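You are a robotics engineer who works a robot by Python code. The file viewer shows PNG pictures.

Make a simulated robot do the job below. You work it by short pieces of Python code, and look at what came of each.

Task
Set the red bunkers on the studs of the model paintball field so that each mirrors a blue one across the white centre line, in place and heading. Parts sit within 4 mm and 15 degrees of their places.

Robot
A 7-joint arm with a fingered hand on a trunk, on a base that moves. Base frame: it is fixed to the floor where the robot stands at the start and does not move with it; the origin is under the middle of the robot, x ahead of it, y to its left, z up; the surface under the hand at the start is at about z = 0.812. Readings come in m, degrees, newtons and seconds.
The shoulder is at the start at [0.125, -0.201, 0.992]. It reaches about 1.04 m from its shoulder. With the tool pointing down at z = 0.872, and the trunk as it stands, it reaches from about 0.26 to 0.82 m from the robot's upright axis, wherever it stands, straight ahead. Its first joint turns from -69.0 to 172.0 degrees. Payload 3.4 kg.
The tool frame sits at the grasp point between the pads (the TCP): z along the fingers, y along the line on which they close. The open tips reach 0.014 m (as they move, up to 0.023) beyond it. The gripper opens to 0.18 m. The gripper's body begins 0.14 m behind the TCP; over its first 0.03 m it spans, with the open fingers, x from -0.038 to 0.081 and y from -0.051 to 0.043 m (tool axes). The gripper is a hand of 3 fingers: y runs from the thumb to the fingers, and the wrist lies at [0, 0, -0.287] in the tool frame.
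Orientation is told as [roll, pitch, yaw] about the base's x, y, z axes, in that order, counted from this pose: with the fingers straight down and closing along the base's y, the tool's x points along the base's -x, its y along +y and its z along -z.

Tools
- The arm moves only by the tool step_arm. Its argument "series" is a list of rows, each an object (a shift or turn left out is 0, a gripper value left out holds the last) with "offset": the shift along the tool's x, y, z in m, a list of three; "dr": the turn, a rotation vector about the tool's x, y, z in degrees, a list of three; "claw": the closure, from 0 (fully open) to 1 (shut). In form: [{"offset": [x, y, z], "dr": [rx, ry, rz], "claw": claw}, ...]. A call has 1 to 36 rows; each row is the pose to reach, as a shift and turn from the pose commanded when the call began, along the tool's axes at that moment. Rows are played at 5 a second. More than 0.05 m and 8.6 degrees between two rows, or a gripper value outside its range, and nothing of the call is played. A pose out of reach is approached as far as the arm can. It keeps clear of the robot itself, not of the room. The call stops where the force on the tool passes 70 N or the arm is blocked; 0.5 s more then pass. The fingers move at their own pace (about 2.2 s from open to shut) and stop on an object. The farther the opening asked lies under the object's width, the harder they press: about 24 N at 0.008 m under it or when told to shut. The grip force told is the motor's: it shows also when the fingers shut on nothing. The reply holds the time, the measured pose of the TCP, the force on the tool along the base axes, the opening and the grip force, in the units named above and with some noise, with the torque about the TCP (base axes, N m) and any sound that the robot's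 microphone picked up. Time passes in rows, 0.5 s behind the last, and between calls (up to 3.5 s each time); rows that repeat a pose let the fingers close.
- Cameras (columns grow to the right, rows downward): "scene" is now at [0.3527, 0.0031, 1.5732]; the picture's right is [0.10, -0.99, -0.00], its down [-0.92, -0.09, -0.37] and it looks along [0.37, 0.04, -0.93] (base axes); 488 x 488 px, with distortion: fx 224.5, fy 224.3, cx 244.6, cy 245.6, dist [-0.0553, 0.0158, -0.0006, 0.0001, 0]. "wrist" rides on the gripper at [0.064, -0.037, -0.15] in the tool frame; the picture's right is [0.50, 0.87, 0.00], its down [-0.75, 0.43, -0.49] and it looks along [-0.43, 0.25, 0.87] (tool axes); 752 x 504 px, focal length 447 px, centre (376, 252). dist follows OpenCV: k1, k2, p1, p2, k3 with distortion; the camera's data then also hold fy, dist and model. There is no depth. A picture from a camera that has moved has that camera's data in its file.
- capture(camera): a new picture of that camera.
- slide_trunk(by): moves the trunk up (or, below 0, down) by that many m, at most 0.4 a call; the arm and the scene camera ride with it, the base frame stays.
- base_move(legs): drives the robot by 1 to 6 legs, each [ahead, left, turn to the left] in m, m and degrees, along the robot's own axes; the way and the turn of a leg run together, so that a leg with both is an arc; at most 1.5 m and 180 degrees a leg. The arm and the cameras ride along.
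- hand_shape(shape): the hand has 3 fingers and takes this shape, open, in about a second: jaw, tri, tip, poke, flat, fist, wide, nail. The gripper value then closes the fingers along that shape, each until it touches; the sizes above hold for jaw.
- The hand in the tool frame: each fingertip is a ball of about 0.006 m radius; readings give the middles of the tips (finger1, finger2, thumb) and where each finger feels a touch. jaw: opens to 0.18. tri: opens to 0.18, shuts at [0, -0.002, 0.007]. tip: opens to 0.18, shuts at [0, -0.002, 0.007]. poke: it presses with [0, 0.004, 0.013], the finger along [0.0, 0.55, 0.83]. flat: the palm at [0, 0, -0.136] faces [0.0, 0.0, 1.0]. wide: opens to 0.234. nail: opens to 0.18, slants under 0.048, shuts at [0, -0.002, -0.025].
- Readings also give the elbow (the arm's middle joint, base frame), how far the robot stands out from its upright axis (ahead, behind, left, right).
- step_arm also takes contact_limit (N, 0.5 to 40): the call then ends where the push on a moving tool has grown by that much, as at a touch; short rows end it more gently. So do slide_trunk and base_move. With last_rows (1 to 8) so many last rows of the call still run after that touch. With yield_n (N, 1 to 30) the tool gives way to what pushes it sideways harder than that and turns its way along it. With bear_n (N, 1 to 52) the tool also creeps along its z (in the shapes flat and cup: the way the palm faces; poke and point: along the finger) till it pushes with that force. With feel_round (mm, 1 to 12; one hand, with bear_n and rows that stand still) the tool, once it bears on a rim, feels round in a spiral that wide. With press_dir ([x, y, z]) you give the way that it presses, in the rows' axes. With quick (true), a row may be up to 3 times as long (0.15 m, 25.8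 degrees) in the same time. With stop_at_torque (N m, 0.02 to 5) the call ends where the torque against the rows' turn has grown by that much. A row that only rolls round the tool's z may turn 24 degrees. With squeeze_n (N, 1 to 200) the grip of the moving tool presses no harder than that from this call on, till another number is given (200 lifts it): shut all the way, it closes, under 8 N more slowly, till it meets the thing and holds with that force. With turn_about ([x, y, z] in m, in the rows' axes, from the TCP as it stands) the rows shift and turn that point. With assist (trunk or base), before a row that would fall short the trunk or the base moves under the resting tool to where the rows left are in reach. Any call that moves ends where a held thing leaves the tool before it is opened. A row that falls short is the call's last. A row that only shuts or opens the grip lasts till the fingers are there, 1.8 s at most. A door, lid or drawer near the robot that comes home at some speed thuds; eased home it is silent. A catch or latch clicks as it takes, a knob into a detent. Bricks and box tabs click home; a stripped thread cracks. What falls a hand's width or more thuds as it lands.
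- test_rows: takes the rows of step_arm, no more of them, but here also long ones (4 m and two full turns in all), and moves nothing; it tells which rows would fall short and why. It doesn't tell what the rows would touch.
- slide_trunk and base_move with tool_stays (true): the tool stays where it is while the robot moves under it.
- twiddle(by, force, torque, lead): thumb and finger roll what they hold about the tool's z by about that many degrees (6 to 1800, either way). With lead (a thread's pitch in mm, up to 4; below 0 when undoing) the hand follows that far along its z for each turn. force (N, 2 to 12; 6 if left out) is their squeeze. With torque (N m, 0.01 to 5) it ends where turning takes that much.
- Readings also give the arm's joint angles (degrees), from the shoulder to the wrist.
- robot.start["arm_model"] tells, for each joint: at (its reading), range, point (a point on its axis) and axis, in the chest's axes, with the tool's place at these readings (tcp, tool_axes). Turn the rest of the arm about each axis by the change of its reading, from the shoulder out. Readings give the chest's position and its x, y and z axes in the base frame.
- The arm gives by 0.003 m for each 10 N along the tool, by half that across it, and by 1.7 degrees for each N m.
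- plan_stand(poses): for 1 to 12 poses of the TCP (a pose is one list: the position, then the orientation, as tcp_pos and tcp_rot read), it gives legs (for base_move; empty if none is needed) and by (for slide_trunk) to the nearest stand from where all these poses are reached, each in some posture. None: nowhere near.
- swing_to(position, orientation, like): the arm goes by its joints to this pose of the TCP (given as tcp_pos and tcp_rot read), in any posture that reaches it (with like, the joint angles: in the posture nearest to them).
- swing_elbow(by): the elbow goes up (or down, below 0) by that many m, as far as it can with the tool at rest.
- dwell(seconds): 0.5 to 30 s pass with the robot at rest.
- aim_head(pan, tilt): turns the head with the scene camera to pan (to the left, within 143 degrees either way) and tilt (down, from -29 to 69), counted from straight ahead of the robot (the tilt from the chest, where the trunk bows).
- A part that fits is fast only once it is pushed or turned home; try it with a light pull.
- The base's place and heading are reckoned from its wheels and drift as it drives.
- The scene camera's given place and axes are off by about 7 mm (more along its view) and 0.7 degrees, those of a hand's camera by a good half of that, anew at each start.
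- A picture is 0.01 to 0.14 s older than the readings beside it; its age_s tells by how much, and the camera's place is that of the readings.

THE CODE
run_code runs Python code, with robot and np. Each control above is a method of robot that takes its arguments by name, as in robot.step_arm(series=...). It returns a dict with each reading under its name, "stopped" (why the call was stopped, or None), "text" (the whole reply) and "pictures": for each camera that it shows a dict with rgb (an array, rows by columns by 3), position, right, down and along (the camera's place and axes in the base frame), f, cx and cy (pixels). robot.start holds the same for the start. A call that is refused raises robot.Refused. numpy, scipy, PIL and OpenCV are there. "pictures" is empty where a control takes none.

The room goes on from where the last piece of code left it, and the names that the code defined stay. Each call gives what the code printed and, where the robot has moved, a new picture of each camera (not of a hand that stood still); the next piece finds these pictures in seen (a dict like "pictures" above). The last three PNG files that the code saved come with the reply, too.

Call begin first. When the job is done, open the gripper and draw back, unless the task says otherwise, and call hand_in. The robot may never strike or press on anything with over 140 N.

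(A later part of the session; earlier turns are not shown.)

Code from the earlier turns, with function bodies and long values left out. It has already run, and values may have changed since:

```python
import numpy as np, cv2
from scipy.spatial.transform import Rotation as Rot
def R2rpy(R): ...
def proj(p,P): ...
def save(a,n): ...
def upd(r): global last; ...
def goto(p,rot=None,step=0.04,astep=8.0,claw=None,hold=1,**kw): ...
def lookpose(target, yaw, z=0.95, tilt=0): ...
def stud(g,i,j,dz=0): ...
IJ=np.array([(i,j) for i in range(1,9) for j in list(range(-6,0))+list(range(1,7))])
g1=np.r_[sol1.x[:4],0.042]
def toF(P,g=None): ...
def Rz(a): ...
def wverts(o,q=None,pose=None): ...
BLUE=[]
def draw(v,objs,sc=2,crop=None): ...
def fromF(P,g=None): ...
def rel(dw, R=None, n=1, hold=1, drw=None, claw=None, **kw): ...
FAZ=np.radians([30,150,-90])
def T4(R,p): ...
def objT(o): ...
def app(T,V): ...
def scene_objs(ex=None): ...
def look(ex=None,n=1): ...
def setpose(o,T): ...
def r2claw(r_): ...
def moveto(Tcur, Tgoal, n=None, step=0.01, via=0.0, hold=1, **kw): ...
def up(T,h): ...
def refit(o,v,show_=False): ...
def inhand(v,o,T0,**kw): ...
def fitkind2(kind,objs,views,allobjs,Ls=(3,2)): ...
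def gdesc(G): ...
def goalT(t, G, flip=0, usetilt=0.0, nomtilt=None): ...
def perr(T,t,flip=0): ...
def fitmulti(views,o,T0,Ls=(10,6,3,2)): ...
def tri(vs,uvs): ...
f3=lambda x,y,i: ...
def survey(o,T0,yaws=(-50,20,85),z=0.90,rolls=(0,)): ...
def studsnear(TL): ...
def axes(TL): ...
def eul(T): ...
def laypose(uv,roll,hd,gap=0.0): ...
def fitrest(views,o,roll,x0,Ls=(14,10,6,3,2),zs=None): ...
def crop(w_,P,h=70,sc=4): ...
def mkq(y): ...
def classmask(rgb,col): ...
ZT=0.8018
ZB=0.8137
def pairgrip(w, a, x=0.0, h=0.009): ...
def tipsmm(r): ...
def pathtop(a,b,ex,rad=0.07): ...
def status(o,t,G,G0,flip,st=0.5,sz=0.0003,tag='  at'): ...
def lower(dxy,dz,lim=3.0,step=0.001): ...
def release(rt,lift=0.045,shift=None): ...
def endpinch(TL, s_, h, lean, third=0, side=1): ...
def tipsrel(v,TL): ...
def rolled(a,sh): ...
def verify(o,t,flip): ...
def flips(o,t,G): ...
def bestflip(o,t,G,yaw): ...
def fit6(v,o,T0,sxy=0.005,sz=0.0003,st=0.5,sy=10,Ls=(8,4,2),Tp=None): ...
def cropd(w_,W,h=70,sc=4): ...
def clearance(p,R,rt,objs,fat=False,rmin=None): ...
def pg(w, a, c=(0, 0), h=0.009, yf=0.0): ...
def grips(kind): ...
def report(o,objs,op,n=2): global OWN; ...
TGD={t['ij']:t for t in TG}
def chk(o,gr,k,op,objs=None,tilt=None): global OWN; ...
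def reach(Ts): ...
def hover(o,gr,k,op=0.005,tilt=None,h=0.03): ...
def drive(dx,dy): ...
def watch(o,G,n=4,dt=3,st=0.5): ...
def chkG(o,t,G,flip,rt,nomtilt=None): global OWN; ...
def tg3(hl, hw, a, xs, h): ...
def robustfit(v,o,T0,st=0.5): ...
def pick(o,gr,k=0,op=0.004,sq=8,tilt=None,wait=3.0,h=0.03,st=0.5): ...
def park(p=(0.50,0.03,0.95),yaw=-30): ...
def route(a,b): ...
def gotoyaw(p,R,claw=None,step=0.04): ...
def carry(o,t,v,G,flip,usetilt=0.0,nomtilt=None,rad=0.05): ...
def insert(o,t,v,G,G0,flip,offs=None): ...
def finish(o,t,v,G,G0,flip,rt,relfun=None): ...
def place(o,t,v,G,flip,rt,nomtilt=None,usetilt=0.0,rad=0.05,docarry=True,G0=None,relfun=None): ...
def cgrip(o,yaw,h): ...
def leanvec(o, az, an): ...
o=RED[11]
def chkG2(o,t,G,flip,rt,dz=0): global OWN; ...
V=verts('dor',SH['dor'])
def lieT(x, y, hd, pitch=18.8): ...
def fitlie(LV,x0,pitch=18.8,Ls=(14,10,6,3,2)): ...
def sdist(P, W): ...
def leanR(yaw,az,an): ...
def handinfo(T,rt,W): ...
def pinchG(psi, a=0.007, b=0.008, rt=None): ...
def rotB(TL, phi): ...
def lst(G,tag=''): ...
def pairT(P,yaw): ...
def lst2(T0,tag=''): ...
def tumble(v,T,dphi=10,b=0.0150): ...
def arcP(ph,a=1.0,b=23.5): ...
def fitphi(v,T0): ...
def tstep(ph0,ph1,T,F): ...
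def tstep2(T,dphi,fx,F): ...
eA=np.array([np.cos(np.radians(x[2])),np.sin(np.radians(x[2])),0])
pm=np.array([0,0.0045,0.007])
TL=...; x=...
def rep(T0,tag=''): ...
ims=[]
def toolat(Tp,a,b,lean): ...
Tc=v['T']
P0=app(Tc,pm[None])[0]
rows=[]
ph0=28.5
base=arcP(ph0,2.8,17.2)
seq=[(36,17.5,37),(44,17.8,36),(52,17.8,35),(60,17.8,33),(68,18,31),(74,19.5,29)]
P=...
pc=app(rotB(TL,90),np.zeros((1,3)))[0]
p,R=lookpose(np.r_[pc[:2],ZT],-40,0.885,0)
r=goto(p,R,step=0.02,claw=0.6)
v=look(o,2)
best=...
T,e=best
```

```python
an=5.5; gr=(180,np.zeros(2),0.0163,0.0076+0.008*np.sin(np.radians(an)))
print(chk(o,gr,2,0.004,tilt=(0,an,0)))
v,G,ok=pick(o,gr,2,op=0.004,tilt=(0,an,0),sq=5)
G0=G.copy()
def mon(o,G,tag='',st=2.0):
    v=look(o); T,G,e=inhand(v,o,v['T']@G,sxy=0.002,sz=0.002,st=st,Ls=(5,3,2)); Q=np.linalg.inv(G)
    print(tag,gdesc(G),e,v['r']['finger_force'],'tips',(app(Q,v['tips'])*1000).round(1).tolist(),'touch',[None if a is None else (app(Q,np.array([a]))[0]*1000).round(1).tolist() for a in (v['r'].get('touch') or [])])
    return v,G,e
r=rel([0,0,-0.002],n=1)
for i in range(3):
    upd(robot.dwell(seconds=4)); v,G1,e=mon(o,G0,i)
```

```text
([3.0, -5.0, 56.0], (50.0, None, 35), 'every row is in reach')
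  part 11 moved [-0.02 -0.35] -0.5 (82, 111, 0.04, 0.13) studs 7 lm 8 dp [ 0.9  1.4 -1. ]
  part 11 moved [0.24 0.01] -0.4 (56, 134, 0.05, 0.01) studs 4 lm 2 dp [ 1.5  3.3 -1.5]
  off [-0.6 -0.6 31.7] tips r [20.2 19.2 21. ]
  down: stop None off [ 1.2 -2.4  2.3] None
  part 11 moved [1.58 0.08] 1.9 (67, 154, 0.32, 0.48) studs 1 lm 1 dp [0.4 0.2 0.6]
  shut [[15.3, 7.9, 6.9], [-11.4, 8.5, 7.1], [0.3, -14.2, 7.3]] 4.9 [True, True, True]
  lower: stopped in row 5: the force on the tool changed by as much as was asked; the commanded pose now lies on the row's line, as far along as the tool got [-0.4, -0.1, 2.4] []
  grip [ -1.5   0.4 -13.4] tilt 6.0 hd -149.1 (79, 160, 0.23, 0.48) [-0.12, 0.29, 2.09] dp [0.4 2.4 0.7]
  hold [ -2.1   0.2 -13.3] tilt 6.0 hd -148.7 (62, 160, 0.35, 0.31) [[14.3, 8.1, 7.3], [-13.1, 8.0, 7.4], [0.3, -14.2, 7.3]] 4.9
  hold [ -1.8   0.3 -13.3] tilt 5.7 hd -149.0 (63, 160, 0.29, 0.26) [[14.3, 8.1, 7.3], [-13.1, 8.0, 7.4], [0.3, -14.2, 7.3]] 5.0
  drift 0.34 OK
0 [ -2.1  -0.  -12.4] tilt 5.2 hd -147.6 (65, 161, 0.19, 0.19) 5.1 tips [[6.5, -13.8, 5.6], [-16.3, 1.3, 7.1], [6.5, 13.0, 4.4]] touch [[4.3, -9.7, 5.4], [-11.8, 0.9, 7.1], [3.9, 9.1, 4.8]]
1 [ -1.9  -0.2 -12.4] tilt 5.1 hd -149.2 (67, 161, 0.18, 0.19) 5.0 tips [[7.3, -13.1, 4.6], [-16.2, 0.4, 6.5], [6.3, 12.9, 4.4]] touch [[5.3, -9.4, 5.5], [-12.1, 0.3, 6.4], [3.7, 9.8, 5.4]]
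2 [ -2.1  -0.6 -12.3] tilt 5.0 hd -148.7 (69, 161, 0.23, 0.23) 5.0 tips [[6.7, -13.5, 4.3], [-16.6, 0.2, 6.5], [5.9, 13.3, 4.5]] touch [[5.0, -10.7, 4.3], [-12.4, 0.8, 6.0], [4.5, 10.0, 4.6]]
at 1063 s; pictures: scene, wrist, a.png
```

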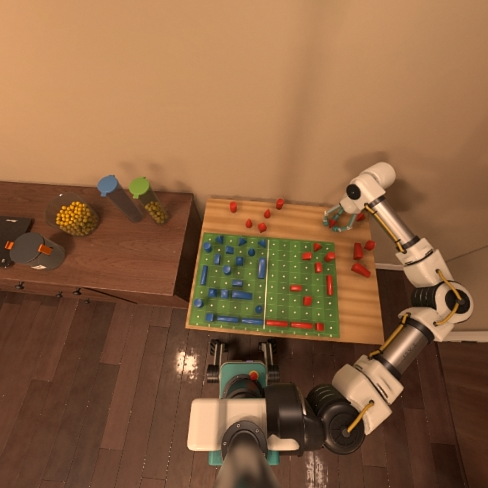

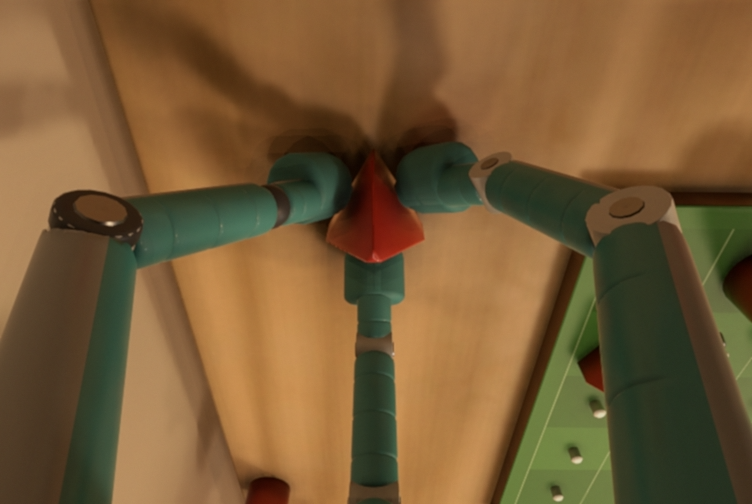

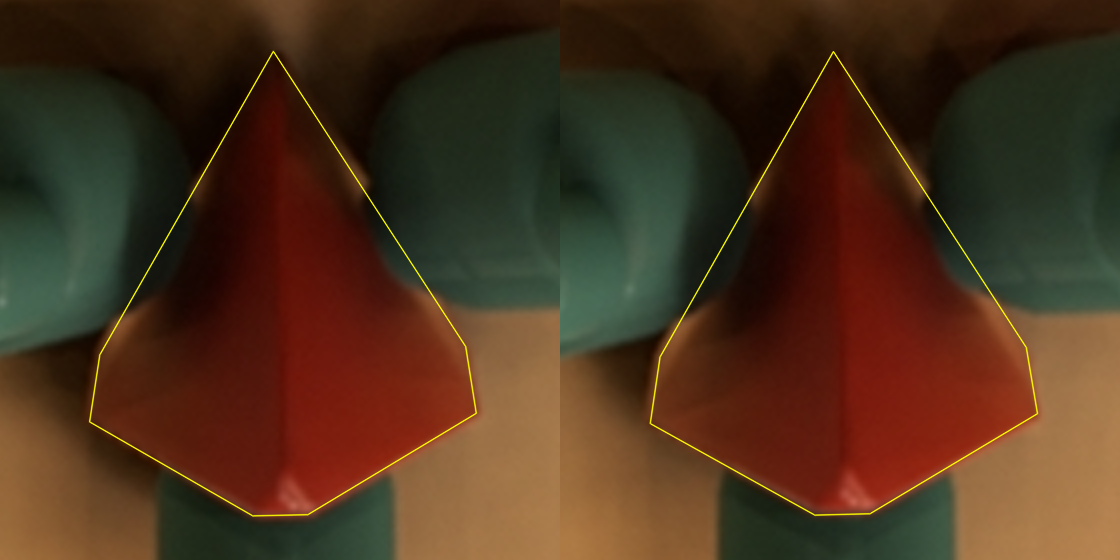

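```python
Gs=G0.copy(); Gs[2,3]=0.0147 if G0[2,3]>0 else -0.0147; print(G0[:3,3])
v=look(o); T,G,e=inhand(v,o,v['T']@Gs,sxy=0.002,sz=0.0001,st=0.7); print(gdesc(G),e); G0=G.copy()
def slide(o,v,G,G0,uv,z,seg=0.05,step=0.006,R=None):
    # carry the part's base to field (u,v) at height z in short slow legs; stop if it shifts in the grip
    for it in range(12):
        T=v['T']@G; d=fromF([uv[0],uv[1],z])-T[:3,3]; n=np.linalg.norm(d)
        if n<0.003: break
        d=d*min(1,seg/n); r=rel(d,n=max(2,int(np.ceil(np.linalg.norm(d)/step)))); assert not r['stopped'],r['text']
        v,G,e=mon(o,G0,str((toF((v['T']@G)[:3,3]+d)*1000-[0,0,ZT*1000]).round()),st=1.0)
        assert e is not None and np.linalg.norm(G[:3,3]-G0[:3,3])<0.0025 and v['r']['finger_force']>3.5,'grip changed'
        T,G,e=inhand(v,o,v['T']@G0,sxy=0.002,sz=0.0002,st=0.5)
    return v,G
v,G=slide(o,v,G,G0,(0.225,-0.07),ZT+0.004)
```

```text
[0.00177137 0.00030693 0.01333955]
[ -1.1   0.  -14.7] tilt 5.4 hd -148.2 (60, 158, 0.31, 0.35)
[ 253. -209.    3.] [ -1.5  -0.3 -13.1] tilt 5.2 hd -149.1 (67, 161, 0.28, 0.3) 5.2 tips [[7.1, -13.8, 5.7], [-15.9, 0.6, 7.8], [6.6, 13.2, 5.3]] touch [[4.3, -9.4, 5.5], [-12.1, 1.2, 7.5], [4.6, 10.3, 5.7]]
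[ 242. -159.    2.] [ -1.7  -0.2 -13.3] tilt 5.5 hd -149.6 (70, 160, 0.32, 0.27) 5.5 tips [[7.1, -13.5, 5.8], [-15.9, 0.6, 8.1], [6.4, 13.4, 5.5]] touch [[4.9, -9.9, 6.0], [-10.9, 1.1, 7.5], [4.3, 9.9, 6.4]]
[ 233. -110.    3.] [ -2.1  -0.2 -13.2] tilt 5.4 hd -149.9 (66, 160, 0.29, 0.32) 4.7 tips [[7.3, -12.7, 5.2], [-16.3, 0.7, 7.9], [5.9, 13.7, 5.4]] touch [[5.2, -10.1, 6.0], [-11.7, -0.2, 7.3], [3.6, 9.6, 6.5]]
[225. -70.   4.] [ -2.3  -0.3 -12.9] tilt 5.6 hd -150.1 (76, 160, 0.25, 0.37) 5.4 tips [[7.1, -12.8, 5.0], [-16.6, 0.6, 7.7], [5.6, 13.6, 5.1]] touch [[5.6, -10.2, 5.6], [-12.7, 0.6, 7.3], [2.9, 9.3, 5.4]]
at 1075 s; pictures: scene, wrist
```

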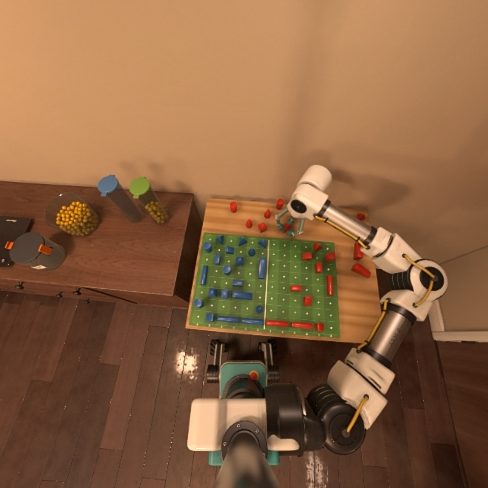

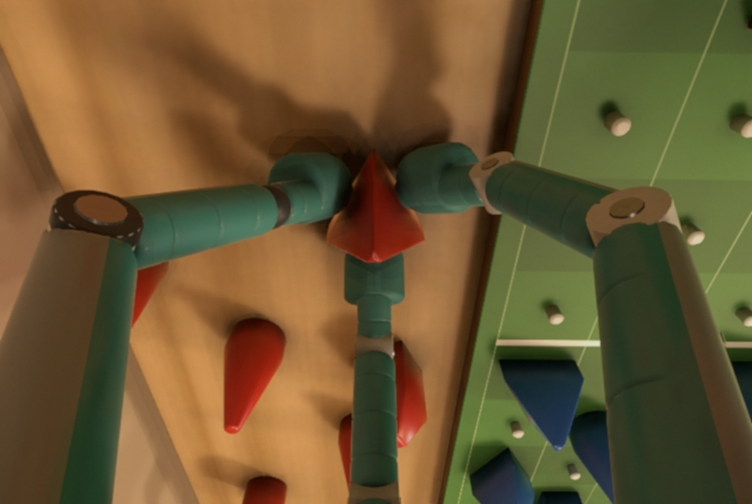

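```python
t=TGD[(8,-1)]; print(chkG2(o,t,G,0,0.015),chkG2(o,t,G,0,0.0182),chkG2(o,t,G,0,0.015,0.0115))
v,G=slide(o,v,G,G0,(0.215,-0.062),ZB+0.0115)
v,G=slide(o,v,G,G0,(0.147,-0.026),ZB+0.0115,seg=0.04)
ok,v,G=place(o,t,v,G,0,0.0182,usetilt=1.0,docarry=False,G0=G0)
b=[b for b in BLUE if tuple(b['ij'])==(8,1)][0]; save(draw(v,[b,o],2),'a.png')
```

```text
([2.0, -5.0, 55.0], (np.float64(3.2), 'bdor(8, 1)', 153), 'every row is in reach') ([2.0, -5.0, 55.0], (np.float64(1.0), 'bdor(8, 1)', 151), 'every row is in reach') ([2.0, -5.0, 55.0], (np.float64(7.9), 'bdor(8, 1)', 153), 'every row is in reach')
[215. -62.  23.] [ -1.2   0.4 -13.7] tilt 5.5 hd -150.2 (70, 159, 0.22, 0.15) 5.3 tips [[7.4, -13.7, 6.4], [-14.7, 1.6, 8.3], [6.1, 12.3, 5.5]] touch [[5.0, -8.8, 5.9], [-10.9, 1.4, 7.6], [4.9, 9.3, 6.1]]
[179. -43.  24.] [ -1.7   0.1 -13. ] tilt 5.4 hd -149.5 (79, 160, 0.19, 0.3) 5.3 tips [[7.8, -13.6, 5.3], [-16.8, 0.8, 7.6], [7.1, 13.6, 4.8]] touch [[5.8, -9.7, 5.8], [-11.6, -0.4, 6.9], [4.0, 9.0, 5.7]]
[147. -26.  23.] [ -1.5   0.2 -13. ] tilt 5.1 hd -148.4 (77, 160, 0.17, 0.32) 4.8 tips [[7.6, -13.7, 5.4], [-16.7, 1.2, 7.4], [6.7, 12.5, 5.9]] touch [[5.5, -10.3, 5.6], [-11.4, 1.4, 6.7], [4.6, 8.9, 5.8]]
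  align [-0.13  0.23 12.59] -0.1 | [ -0.9   0.7 -14.7] tilt 5.3 hd -147.9 (65, 158, 0.34, 0.56) studs 1 4.8
  lower: None [-0.7, 0.3, -0.4] []
  at [ 0.28 -0.54  9.06] -1.3 | [ -0.7   0.2 -14.7] tilt 5.1 hd -149.1 (66, 158, 0.22, 0.34) F [-0.27, 0.37, -0.08] 4.8
  lower: stopped in row 7: the force on the tool changed by as much as was asked; the commanded pose now lies on the row's line, as far along as the tool got [0.4, -0.4, -0.2] []
  at [ 0.13 -0.26  6.23] -0.2 | [ -0.8   0.2 -14.7] tilt 5.0 hd -148.0 (75, 158, 0.25, 0.43) F [0.29, -0.42, -0.37] 4.9
  on the stud top, try 1
  at [ 0.18 -0.03  8.8 ] -1.0 | [ -0.7   0.3 -14.7] tilt 5.1 hd -148.8 (68, 158, 0.27, 0.32) F [0.13, 0.3, -0.34] 4.8
  lower: stopped in row 6: the force on the tool changed by as much as was asked; the commanded pose now lies on the row's line, as far along as the tool got [-0.4, -1.9, 1.1] []
  at [ 0.23 -0.54  5.47] -0.6 | [ -0.9   0.1 -14.7] tilt 4.9 hd -148.3 (72, 158, 0.29, 0.33) F [0.06, -0.72, 0.67] 5.6
  on the stud top, try 2
  at [0.99 0.49 9.92] -0.1 | [ -1.    0.1 -14.7] tilt 5.1 hd -147.9 (62, 158, 0.33, 0.34) F [0.17, -0.04, -0.11] 5.0
  lower: stopped in row 6: the force on the tool changed by as much as was asked; the commanded pose now lies on the row's line, as far along as the tool got [-0.2, -0.4, -0.7] []
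  at [ 0.83 -0.21  6.37] -1.3 | [ -0.8   0.3 -14.7] tilt 4.9 hd -149.1 (70, 158, 0.28, 0.35) F [0.27, -0.18, 0.25] 5.2
  on the stud top, try 3
  at [-0.73  1.7   9.23] -0.1 | [ -0.5   1.2 -14.7] tilt 5.5 hd -147.8 (71, 158, 0.25, 0.58) F [0.23, 0.09, -0.1] 5.2
  lower: stopped in row 6: the force on the tool changed by as much as was asked; the commanded pose now lies on the row's line, as far along as the tool got [0.3, -1.3, -0.4] []
  at [-0.43  0.53  6.73] -0.9 | [ -0.9   0.5 -14.7] tilt 5.2 hd -148.7 (70, 158, 0.31, 0.56) F [-0.08, -1.56, 0.32] 4.5
  on the stud top, try 4
  at [-0.28  0.61 10.  ] -1.7 | [ -0.5   0.6 -14.7] tilt 5.2 hd -149.5 (69, 158, 0.41, 0.55) F [0.08, -0.25, -0.3] 5.3
  at [-1.35 -1.79  9.57] -0.7 | [ -0.9   0.3 -14.7] tilt 5.4 hd -148.5 (75, 158, 0.19, 0.58) F [0.26, 0.09, -0.01] 4.9
  at [-0.24 -1.83  9.24] -0.5 | [ -1.    0.2 -14.7] tilt 5.1 hd -148.3 (74, 158, 0.2, 0.49) F [0.17, -0.55, -0.05] 5.4
  lower: stopped in row 7: the force on the tool changed by as much as was asked; the commanded pose now lies on the row's line, as far along as the tool got [0.5, -0.2, 1.5] []
  at [-0.71 -1.81  5.78] -1.5 | [ -1.1   0.2 -14.7] tilt 4.7 hd -149.3 (71, 158, 0.4, 0.33) F [0.0, -0.5, 1.09] 4.7
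  on the stud top, try 5
  at [1.02 0.69 9.54] -0.6 | [ -1.3  -0.1 -14.7] tilt 5.0 hd -148.4 (57, 158, 0.39, 0.27) F [-0.28, -0.12, -0.32] 4.6
  lower: stopped in row 5: the force on the tool changed by as much as was asked; the commanded pose now lies on the row's line, as far along as the tool got [0.5, -1.1, -0.3] []
  at [1.18 1.2  7.29] -1.0 | [ -0.6   0.1 -14.7] tilt 5.1 hd -148.8 (68, 158, 0.28, 0.29) F [-0.94, -1.26, 0.65] 4.7
  on the stud top, try 6
  at [-1.41  0.56 10.21] -1.1 | [ -0.5   0.5 -14.7] tilt 5.1 hd -148.9 (72, 158, 0.28, 0.4) F [0.09, 0.18, 0.06] 5.0
  lower: stopped in row 7: the force on the tool changed by as much as was asked; the commanded pose now lies on the row's line, as far along as the tool got [0.5, 0.0, 0.5] []
  at [-1.33  0.03  6.25] -1.6 | [ -0.7   0.4 -14.7] tilt 4.9 hd -149.4 (74, 158, 0.3, 0.41) F [-0.22, -0.12, 1.14] 5.2
  on the stud top, try 7
  at [ 0.81 -0.89  8.9 ] -1.0 | [ -0.7   0.3 -14.7] tilt 5.1 hd -148.8 (68, 158, 0.32, 0.32) F [0.09, 0.27, -0.14] 5.0
  lower: stopped in row 6: the force on the tool changed by as much as was asked; the commanded pose now lies on the row's line, as far along as the tool got [-0.5, -0.9, 1.2] []
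  at [-0.7  -0.34  5.46] -0.2 | [ -0.7   0.9 -14.7] tilt 5.1 hd -148.1 (73, 158, 0.33, 0.57) F [-0.39, -0.27, 1.08] 5.8
  on the stud top, try 8
at 1114 s; pictures: scene, wrist, b.png, a.png
```

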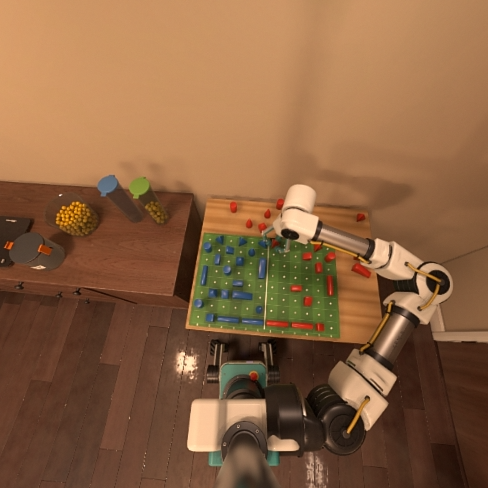

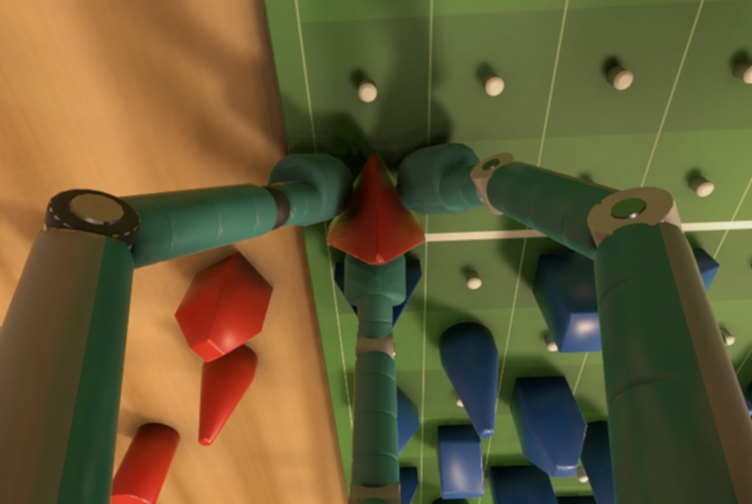

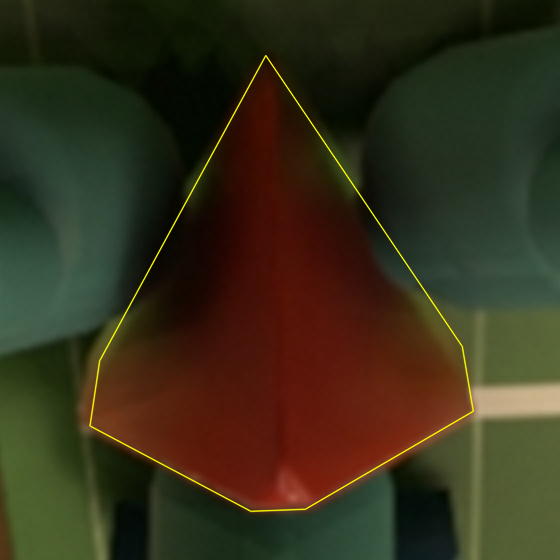

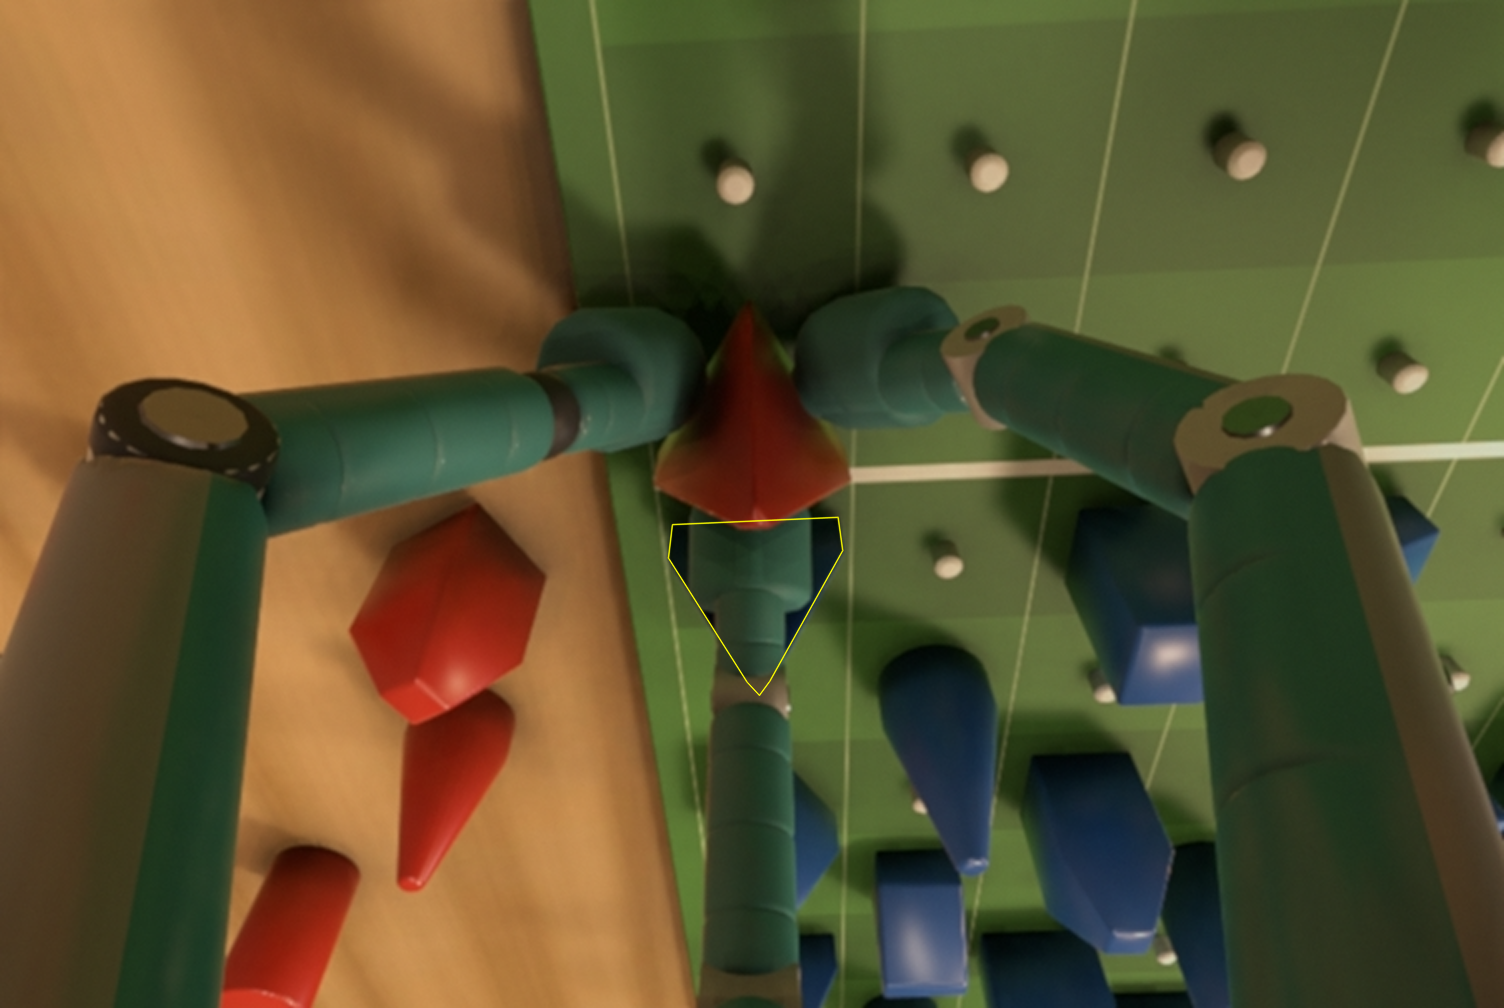

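```python
print(v['r']['touch'],v['tips'])
r=rel([0,-0.001,0.008],n=3)
v=look(o,3); print(v['ns'],v['nl'],(v['dp']*1000).round(1),len(v['obs'][0]))
im=(np.clip(v['rgb']/255.*1.3,0,1)**0.6*255).astype(np.uint8); w_=dict(v); w_['rgb']=im
for sz in (0.0001,0.003):
    T,G1,e=inhand(v,o,v['T']@G0,sxy=0.002,sz=sz,st=1.0,Ls=(5,3,2)); print(gdesc(G1),e,perr(T,t,0))
big=draw(w_,scene_objs(o)+[app(T,V)],4)
St=stud(g1,IJ[:,0],IJ[:,1]); 
for s_ in St:
    an_=np.linspace(0,2*np.pi,24)
    c_=np.c_[s_[0]+0.00265*np.cos(an_),s_[1]+0.00265*np.sin(an_),0*an_+ZB+0.0075]
    if ((c_-v['cam']['position'])@v['cam']['along']).min()<0.05: continue
    cv2.polylines(big,[(((proj(v['cam'],c_)+0.5)*4-0.5)*16).round().astype(np.int32)],True,(255,0,255),1,cv2.LINE_AA,4)
save(big[200:1600,900:2600],'a.png')
```

```text
[[0.0109, 0.0053, 0.0077], [-0.0102, 0.0069, 0.0046], [0.0, -0.0095, 0.0075]] [[ 0.0136  0.0079  0.0077]
 [-0.0129  0.0084  0.0076]
 [ 0.     -0.0139  0.0057]]
1 9 [-0.5  2.5 -0.1 -3.4 -0.3  1.1] 0
[ -0.6   0.9 -14.8] tilt 5.0 hd -148.1 (69, 157, 0.24, 0.62) (array([-0.99568636, -1.15798277, 12.9421888 ]), np.float64(-0.3609694911626491))
[ -2.1   0.  -11.4] tilt 4.6 hd -149.2 (74, 161, 0.18, 0.35) (array([-1.19088846, -3.20371958, 16.1968064 ]), np.float64(-1.4270336371159829))
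at 1116 s; pictures: scene, wrist, a.png
```

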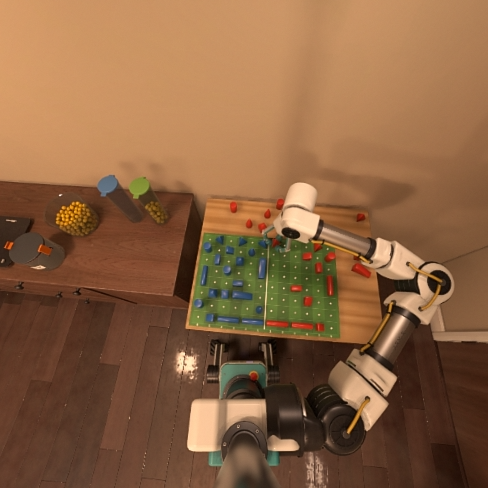

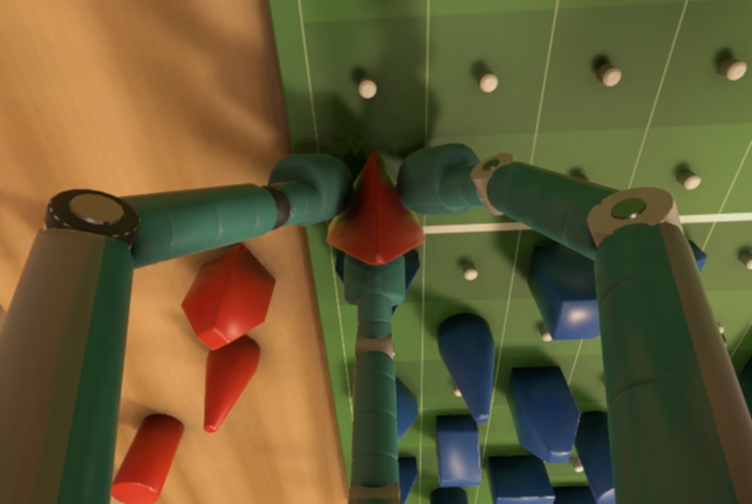

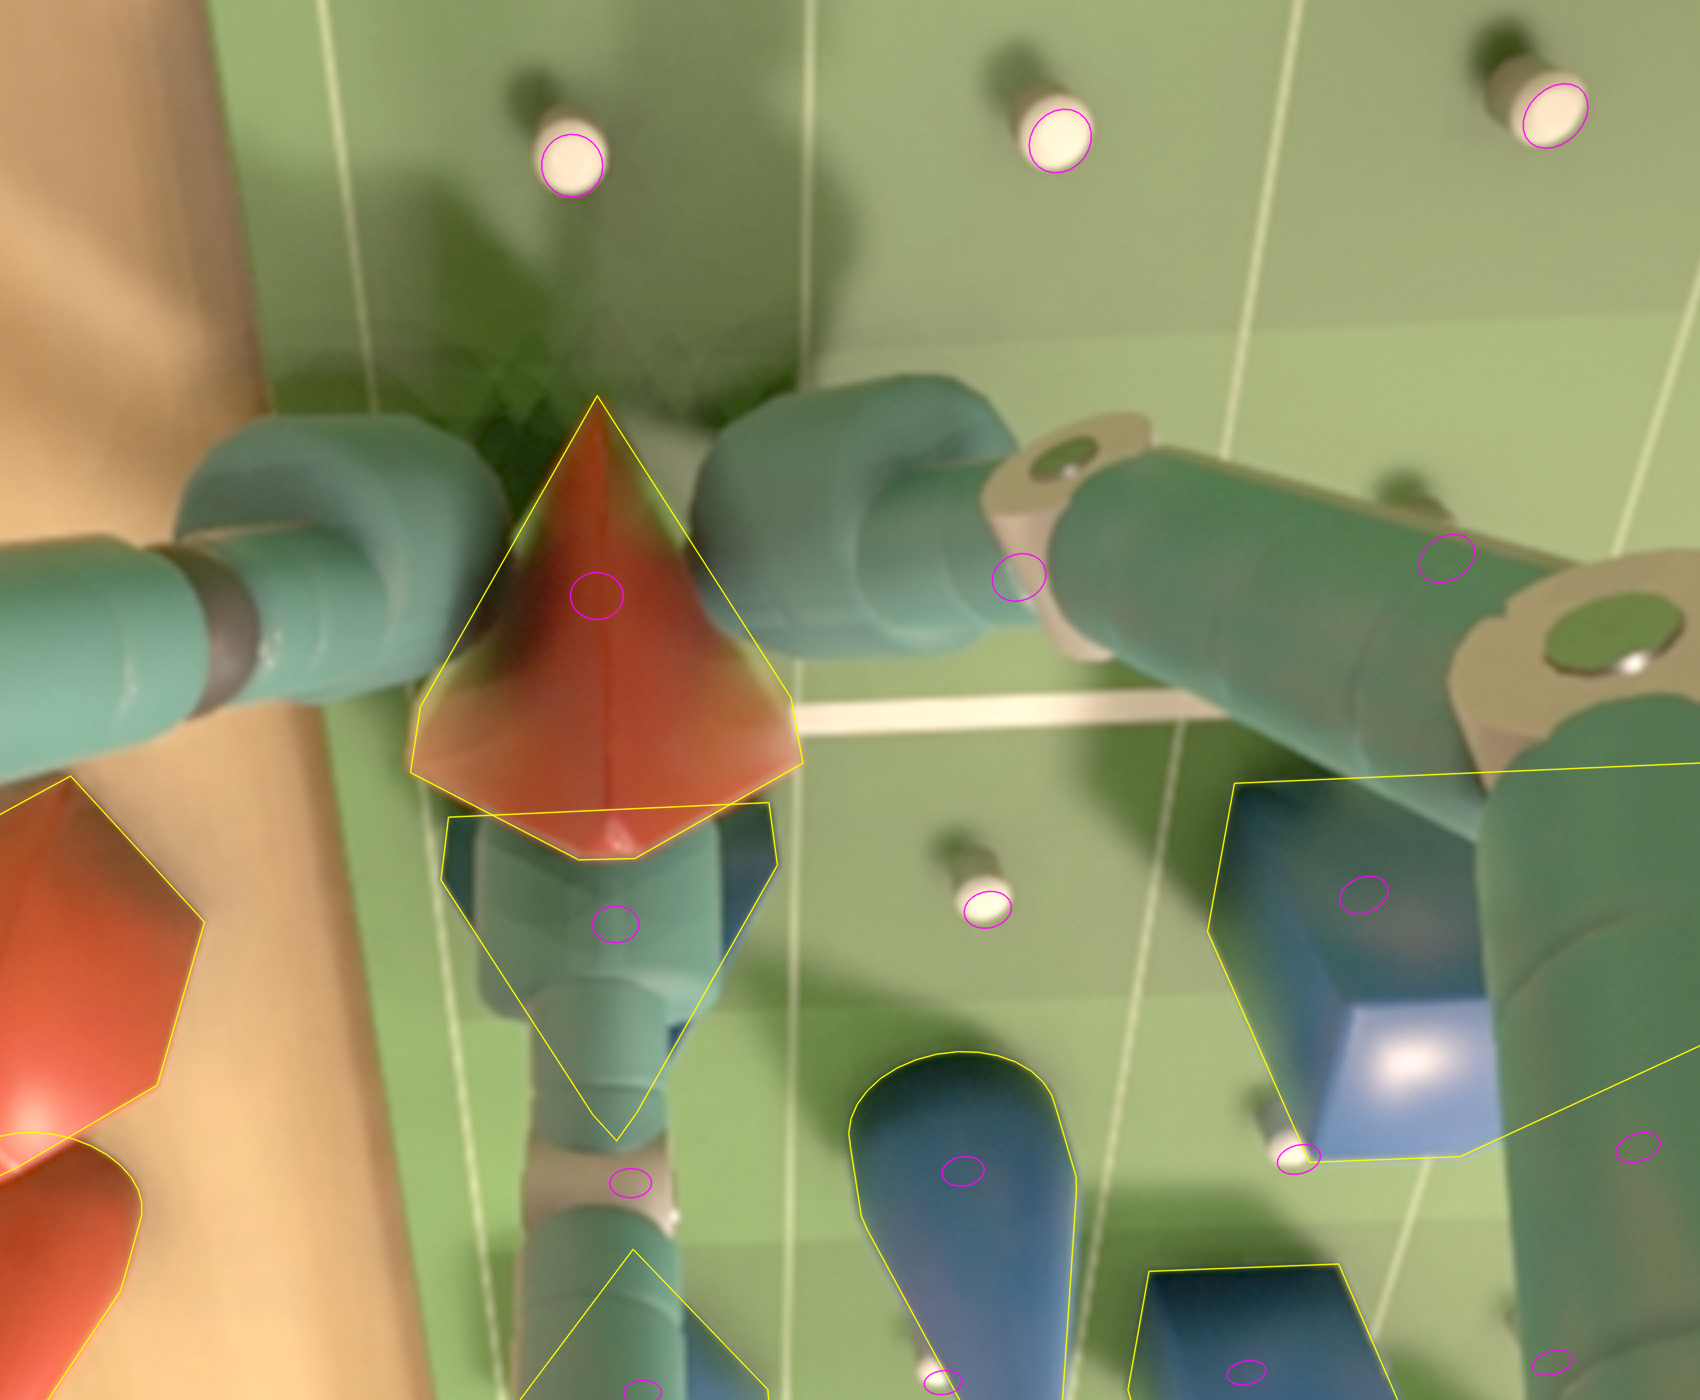

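```python
G0[2,3]=0.0132; v=look(o); T,G,e=inhand(v,o,v['T']@G0,sxy=0.003,sz=0.0001,st=0.5); G0=G.copy(); print(gdesc(G),e)
for f_ in (-45,45,-60):
    Tg=goalT(t,G,f_,1.0); OWN=[t]; print(f_,R2rpy(Tg[:3,:3]).round(),clearance(Tg[:3,3],Tg[:3,:3],0.020,scene_objs(o)),clearance(Tg[:3,3],Tg[:3,:3],0.020,[b for b in scene_objs(o)],fat=True)); OWN=[]
f_=-50; Tg=up(goalT(t,G,f_,1.0),0.014)
D=np.linalg.inv(v['T'])@Tg; r=moveto(v['T'],Tg,n=18); assert not r['stopped'],r['text']
v,G1,e=mon(o,G0,'turned',st=1.0); assert np.linalg.norm(G1[:3,3]-G0[:3,3])<0.0025
ok,v,G=place(o,t,v,G,f_,0.0195,usetilt=1.0,docarry=False,G0=G0)
```

```text
[ -1.5   0.5 -13.2] tilt 5.2 hd -148.6 (66, 159, 0.31, 0.49)
-45 [ 3. -4.  9.] (np.float64(9.5), 'bdor(8, 1)', 164) (np.float64(1.1), 'stud', 164)
45 [ 3. -4. 99.] (np.float64(7.0), 'bdor(8, 1)', 121) (np.float64(-1.7), 'bdor(8, 1)', 121)
-60 [ 3. -4. -6.] (np.float64(7.7), 'stud', 155) (np.float64(-2.0), 'stud', 155)
turned [ -2.5  -0.2 -11.8] tilt 4.4 hd -148.7 (76, 161, 0.2, 0.33) 4.9 tips [[5.5, -12.7, 3.5], [-17.3, 0.6, 5.5], [5.5, 13.6, 5.2]] touch [[4.7, -10.1, 4.3], [-12.6, 0.4, 5.7], [3.5, 9.0, 4.9]]
  align [ 0.45 -0.46 11.96] -1.5 | [ -2.1  -0.  -13.1] tilt 5.0 hd -149.9 (68, 159, 0.3, 0.38) studs 4 5.2
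  lower: None [1.2, -0.6, -0.8] []
  at [-0.54 -0.4   9.58] -0.5 | [ -2.3  -0.2 -13. ] tilt 5.1 hd -148.9 (63, 160, 0.26, 0.34) F [0.3, 0.14, -0.3] 5.4
  lower: None [-0.6, 0.9, -0.9] []
  at [0.12 1.09 2.89] -1.6 | [ -1.5   0.7 -13.1] tilt 5.2 hd -149.9 (67, 159, 0.21, 0.47) F [-0.72, -0.58, -0.2] 5.1
  lower: stopped in row 6: the force on the tool changed by as much as was asked; the commanded pose now lies on the row's line, as far along as the tool got [0.3, 0.1, 1.7] []
  at [ 0.16  0.7  -0.01] -0.7 | [ -1.5   0.5 -13.1] tilt 5.3 hd -149.1 (69, 160, 0.25, 0.53) F [-0.04, -0.15, 1.41] 4.9
  open [[15.7, 8.6, 6.1], [-16.8, 10.2, 6.1], [-0.4, -18.0, 6.9]] [None, None, [0.0046, -0.0191, 0.0136]]
  open more [[17.6, 9.4, 5.9], [-17.1, 11.5, 6.7], [0.2, -21.4, 7.2]] [None, None, [0.0036, -0.0234, 0.0146]]
  placed (8, -1) [0.17 0.51 0.01] -1.8 (82, 129, 0.15, 0.49)
at 1134 s; pictures: scene, wrist, b.png
```

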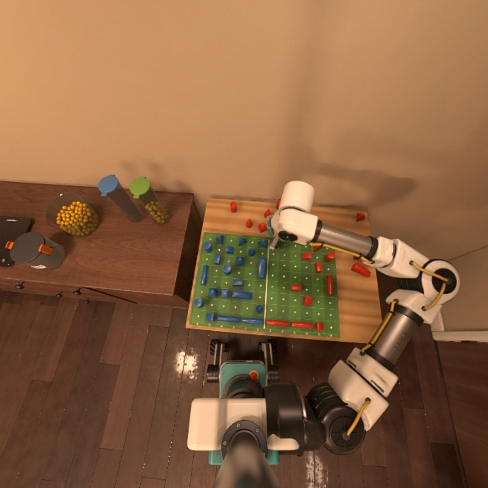

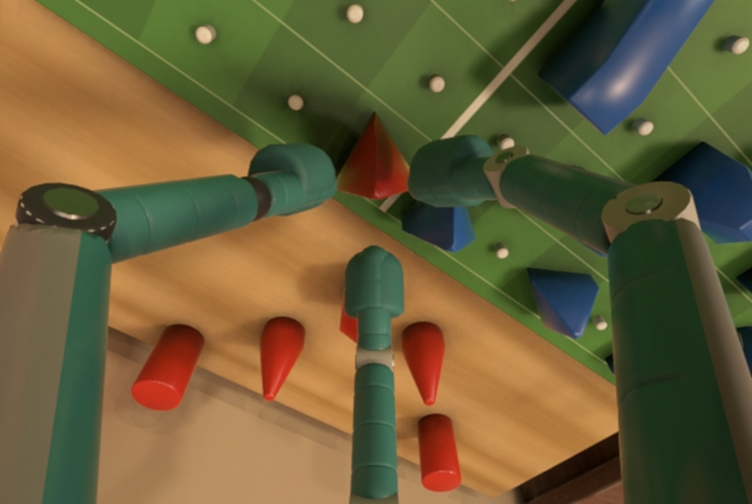

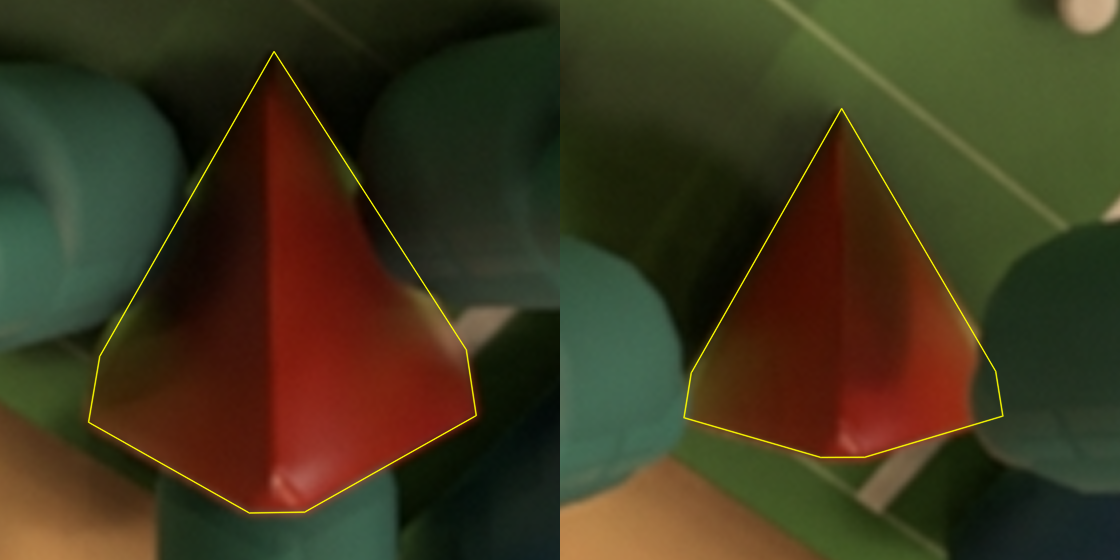

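```python
rt=0.040; Rp=leanR(-5,25,8); ftip=np.array([rt*np.cos(FAZ[1]),rt*np.sin(FAZ[1]),0.007])
print(np.degrees(o['pose'][2]),np.degrees(t['pose'][2]))
def pushT(th,gap=0.0,h=0.0100):
    # th: base heading of the pushed vertex
    c=np.array([0.5,-0.866,0])*(0.0105+0.0060+gap)+np.array([0.866,0.5,0])*0.012
    P=np.r_[t['pose'][:2],ZB+h]+Rz(th)@c; return T4(Rp,P-Rp@ftip)
th0=o['pose'][2]+np.radians(120); th1=t['pose'][2]+np.radians(120); print(np.degrees([th0,th1]))
for th in np.linspace(th0,th1,4):
    T_=pushT(th); ob=dict(o); ob['pose']=np.r_[t['pose'][:2],th]; OWN=[t]
    print(clearance(T_[:3,3],T_[:3,:3],rt,scene_objs(o),fat=True),clearance(T_[:3,3],T_[:3,:3],rt,scene_objs(o)),handinfo(T_,rt,wverts(ob))[0].round(1)); OWN=[]
print(reach([up(pushT(th0),0.05),pushT(th0),pushT(th1)]))
```

```text
-146.71399404285935 -94.8876528980514
[-26.71399404  25.1123471 ]
(np.float64(10.1), 'stud', 136) (np.float64(12.6), 'stud', 136) [31.6 -1.3 54.7]
(np.float64(6.7), 'stud', 132) (np.float64(7.9), 'stud', 132) [33.  -1.  45.7]
(np.float64(4.6), 'stud', 130) (np.float64(4.9), 'stud', 130) [31.4 -1.  37.8]
(np.float64(4.6), 'stud', 129) (np.float64(4.6), 'stud', 129) [25.  -1.  32.6]
every row is in reach
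at 1134 s; pictures: scene, wrist
```

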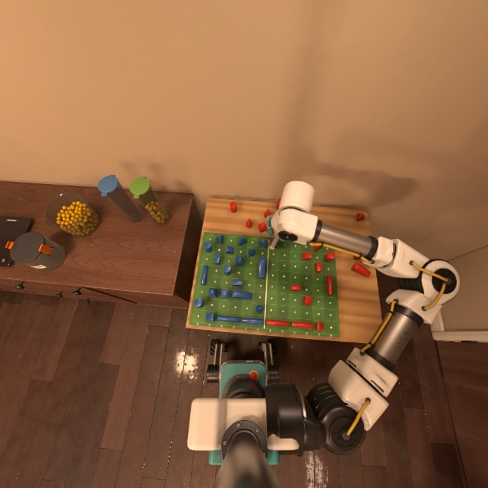

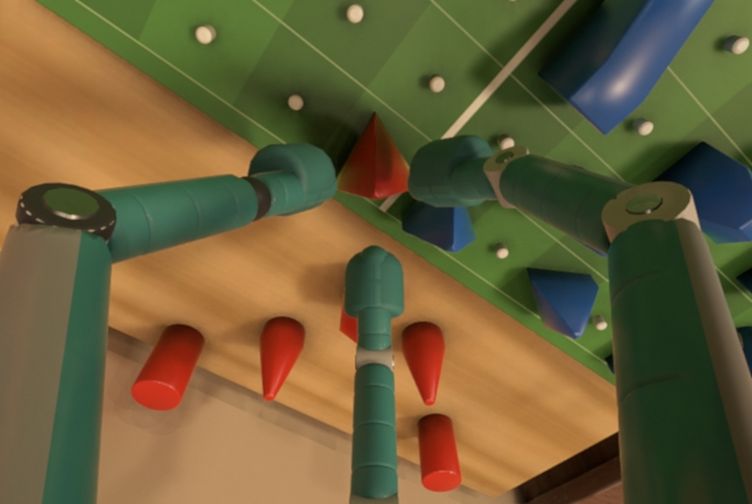

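```python
r=rel([0,0,0.012],n=2)
T_=up(pushT(th0,gap=0.004),0.05); r=goto(T_[:3,3],Rp,claw=r2claw(rt),step=0.02); v=look(o); ftip=v['tips'][1].copy(); print(ftip)
r=moveto(v['T'],up(pushT(th0,gap=0.004),0.015),step=0.01); v=look(o)
r=moveto(v['T'],pushT(th0,gap=0.004),step=0.004,contact_limit=2.5); print(r['stopped']); v=look(o); refit(o,v)
def turnto(v,tha,thb,gap):
    rows=[]
    for th in np.linspace(tha,thb,max(2,int(np.degrees(thb-tha)/4)+1)):
        D=np.linalg.inv(v['T'])@pushT(th,gap); rows.append({'offset':D[:3,3].tolist()})
    r=upd(robot.step_arm(series=rows+[rows[-1]],contact_limit=3)); v=look(o)
    T0=T4(Rz(thb-np.radians(120)),np.r_[t['pose'][:2],ZB]); out=[fit6(v,o,T0@T4(Rz(np.radians(a)),[0,0,0]),sxy=0.001,sz=0.0002,st=0.5,sy=20,Ls=(8,5,3,2)) for a in (0,-10)]
    T,e=max(out,key=lambda a:a[1][0]*(1-a[1][2])); setpose(o,T); print(r['stopped'],perr(T,t,0),e); return v
thm=th0+np.radians(22); v=turnto(v,th0,thm,0.0); im0=cropd(v,wverts(o),70,4)
thn=th1-np.radians(10); v=turnto(v,thm,thn,0.0); save(np.hstack([im0,cropd(v,wverts(o),70,4)]),'a.png')
```

```text
[-0.0357  0.0201  0.0065]
None
  part 11 moved [-0.18  0.07] 1.4 (96, 140, 0.05, 0.39) studs 8 lm 6 dp [ 0.2  2.1 -0.4]
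None (array([0.02311647, 0.28951283, 0.03871862]), np.float64(-29.497861335180204)) (94, 140, 0.16, 0.7)
None (array([0.39374804, 0.92411679, 0.03945787]), np.float64(-5.964179207175135)) (122, 139, 0.23, 0.58)
at 1144 s; pictures: scene, wrist, a.png
```

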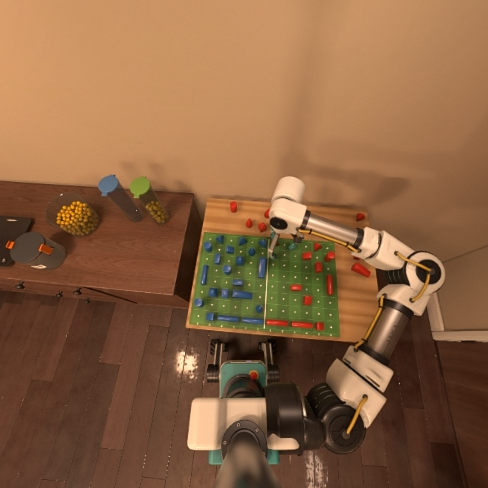

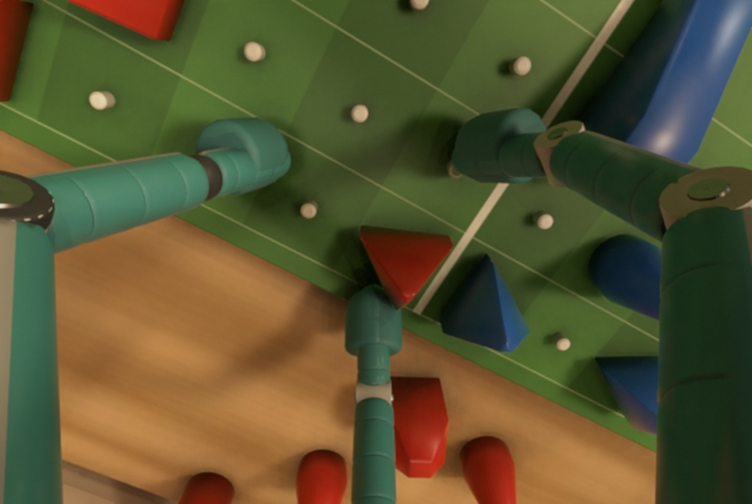

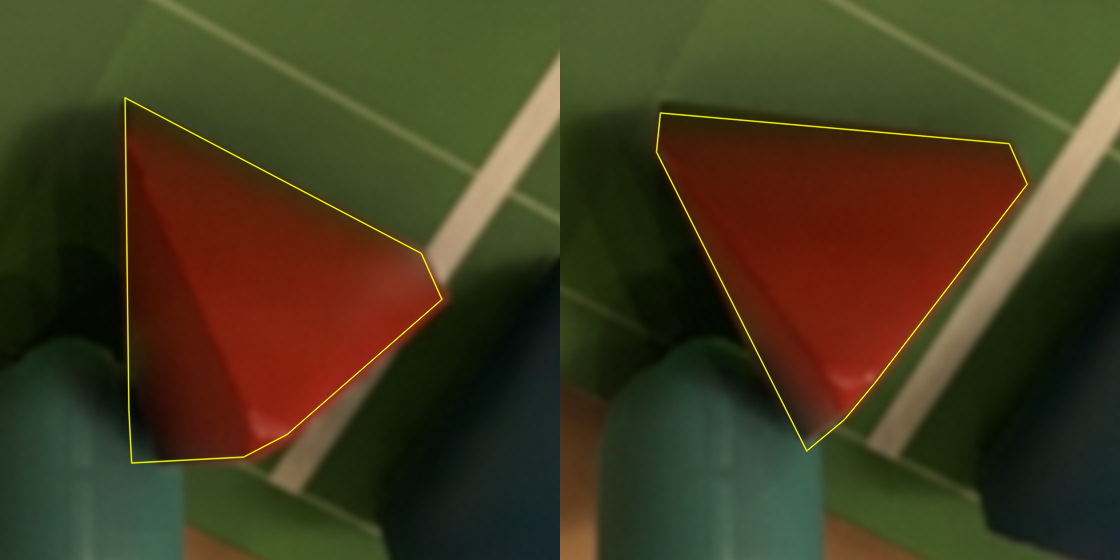

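```python
d=pushT(thn+np.radians(5))[:3,3]-pushT(thn)[:3,3]; r=rel(d,n=2); v=look(o); refit(o,v); print(perr(objT(o),t,0))
n_=Rz(th1)@np.array([0.5,-0.866,0]); r=rel(n_*0.004,n=2); r=rel([0,0,0.05],n=6)
v=verify(o,t,0)
b=[b for b in BLUE if tuple(b['ij'])==(8,1)][0]; save(draw(v,[b,o],3)[400:1200,700:1900],'a.png')
```

```text
part 11 moved [0.28 0.26] 4.1 (127, 140, 0.59, 0.39) studs 6 lm 7 dp [-1.4  2.2  0.1]
(array([0.67101582, 1.18208154, 0.        ]), np.float64(-1.818967185511383))
  placed (8, -1) [0.1  0.41 0.  ] -4.7 (99, 111, 0.1, 0.58)
at 1149 s; pictures: scene, wrist, a.png
```

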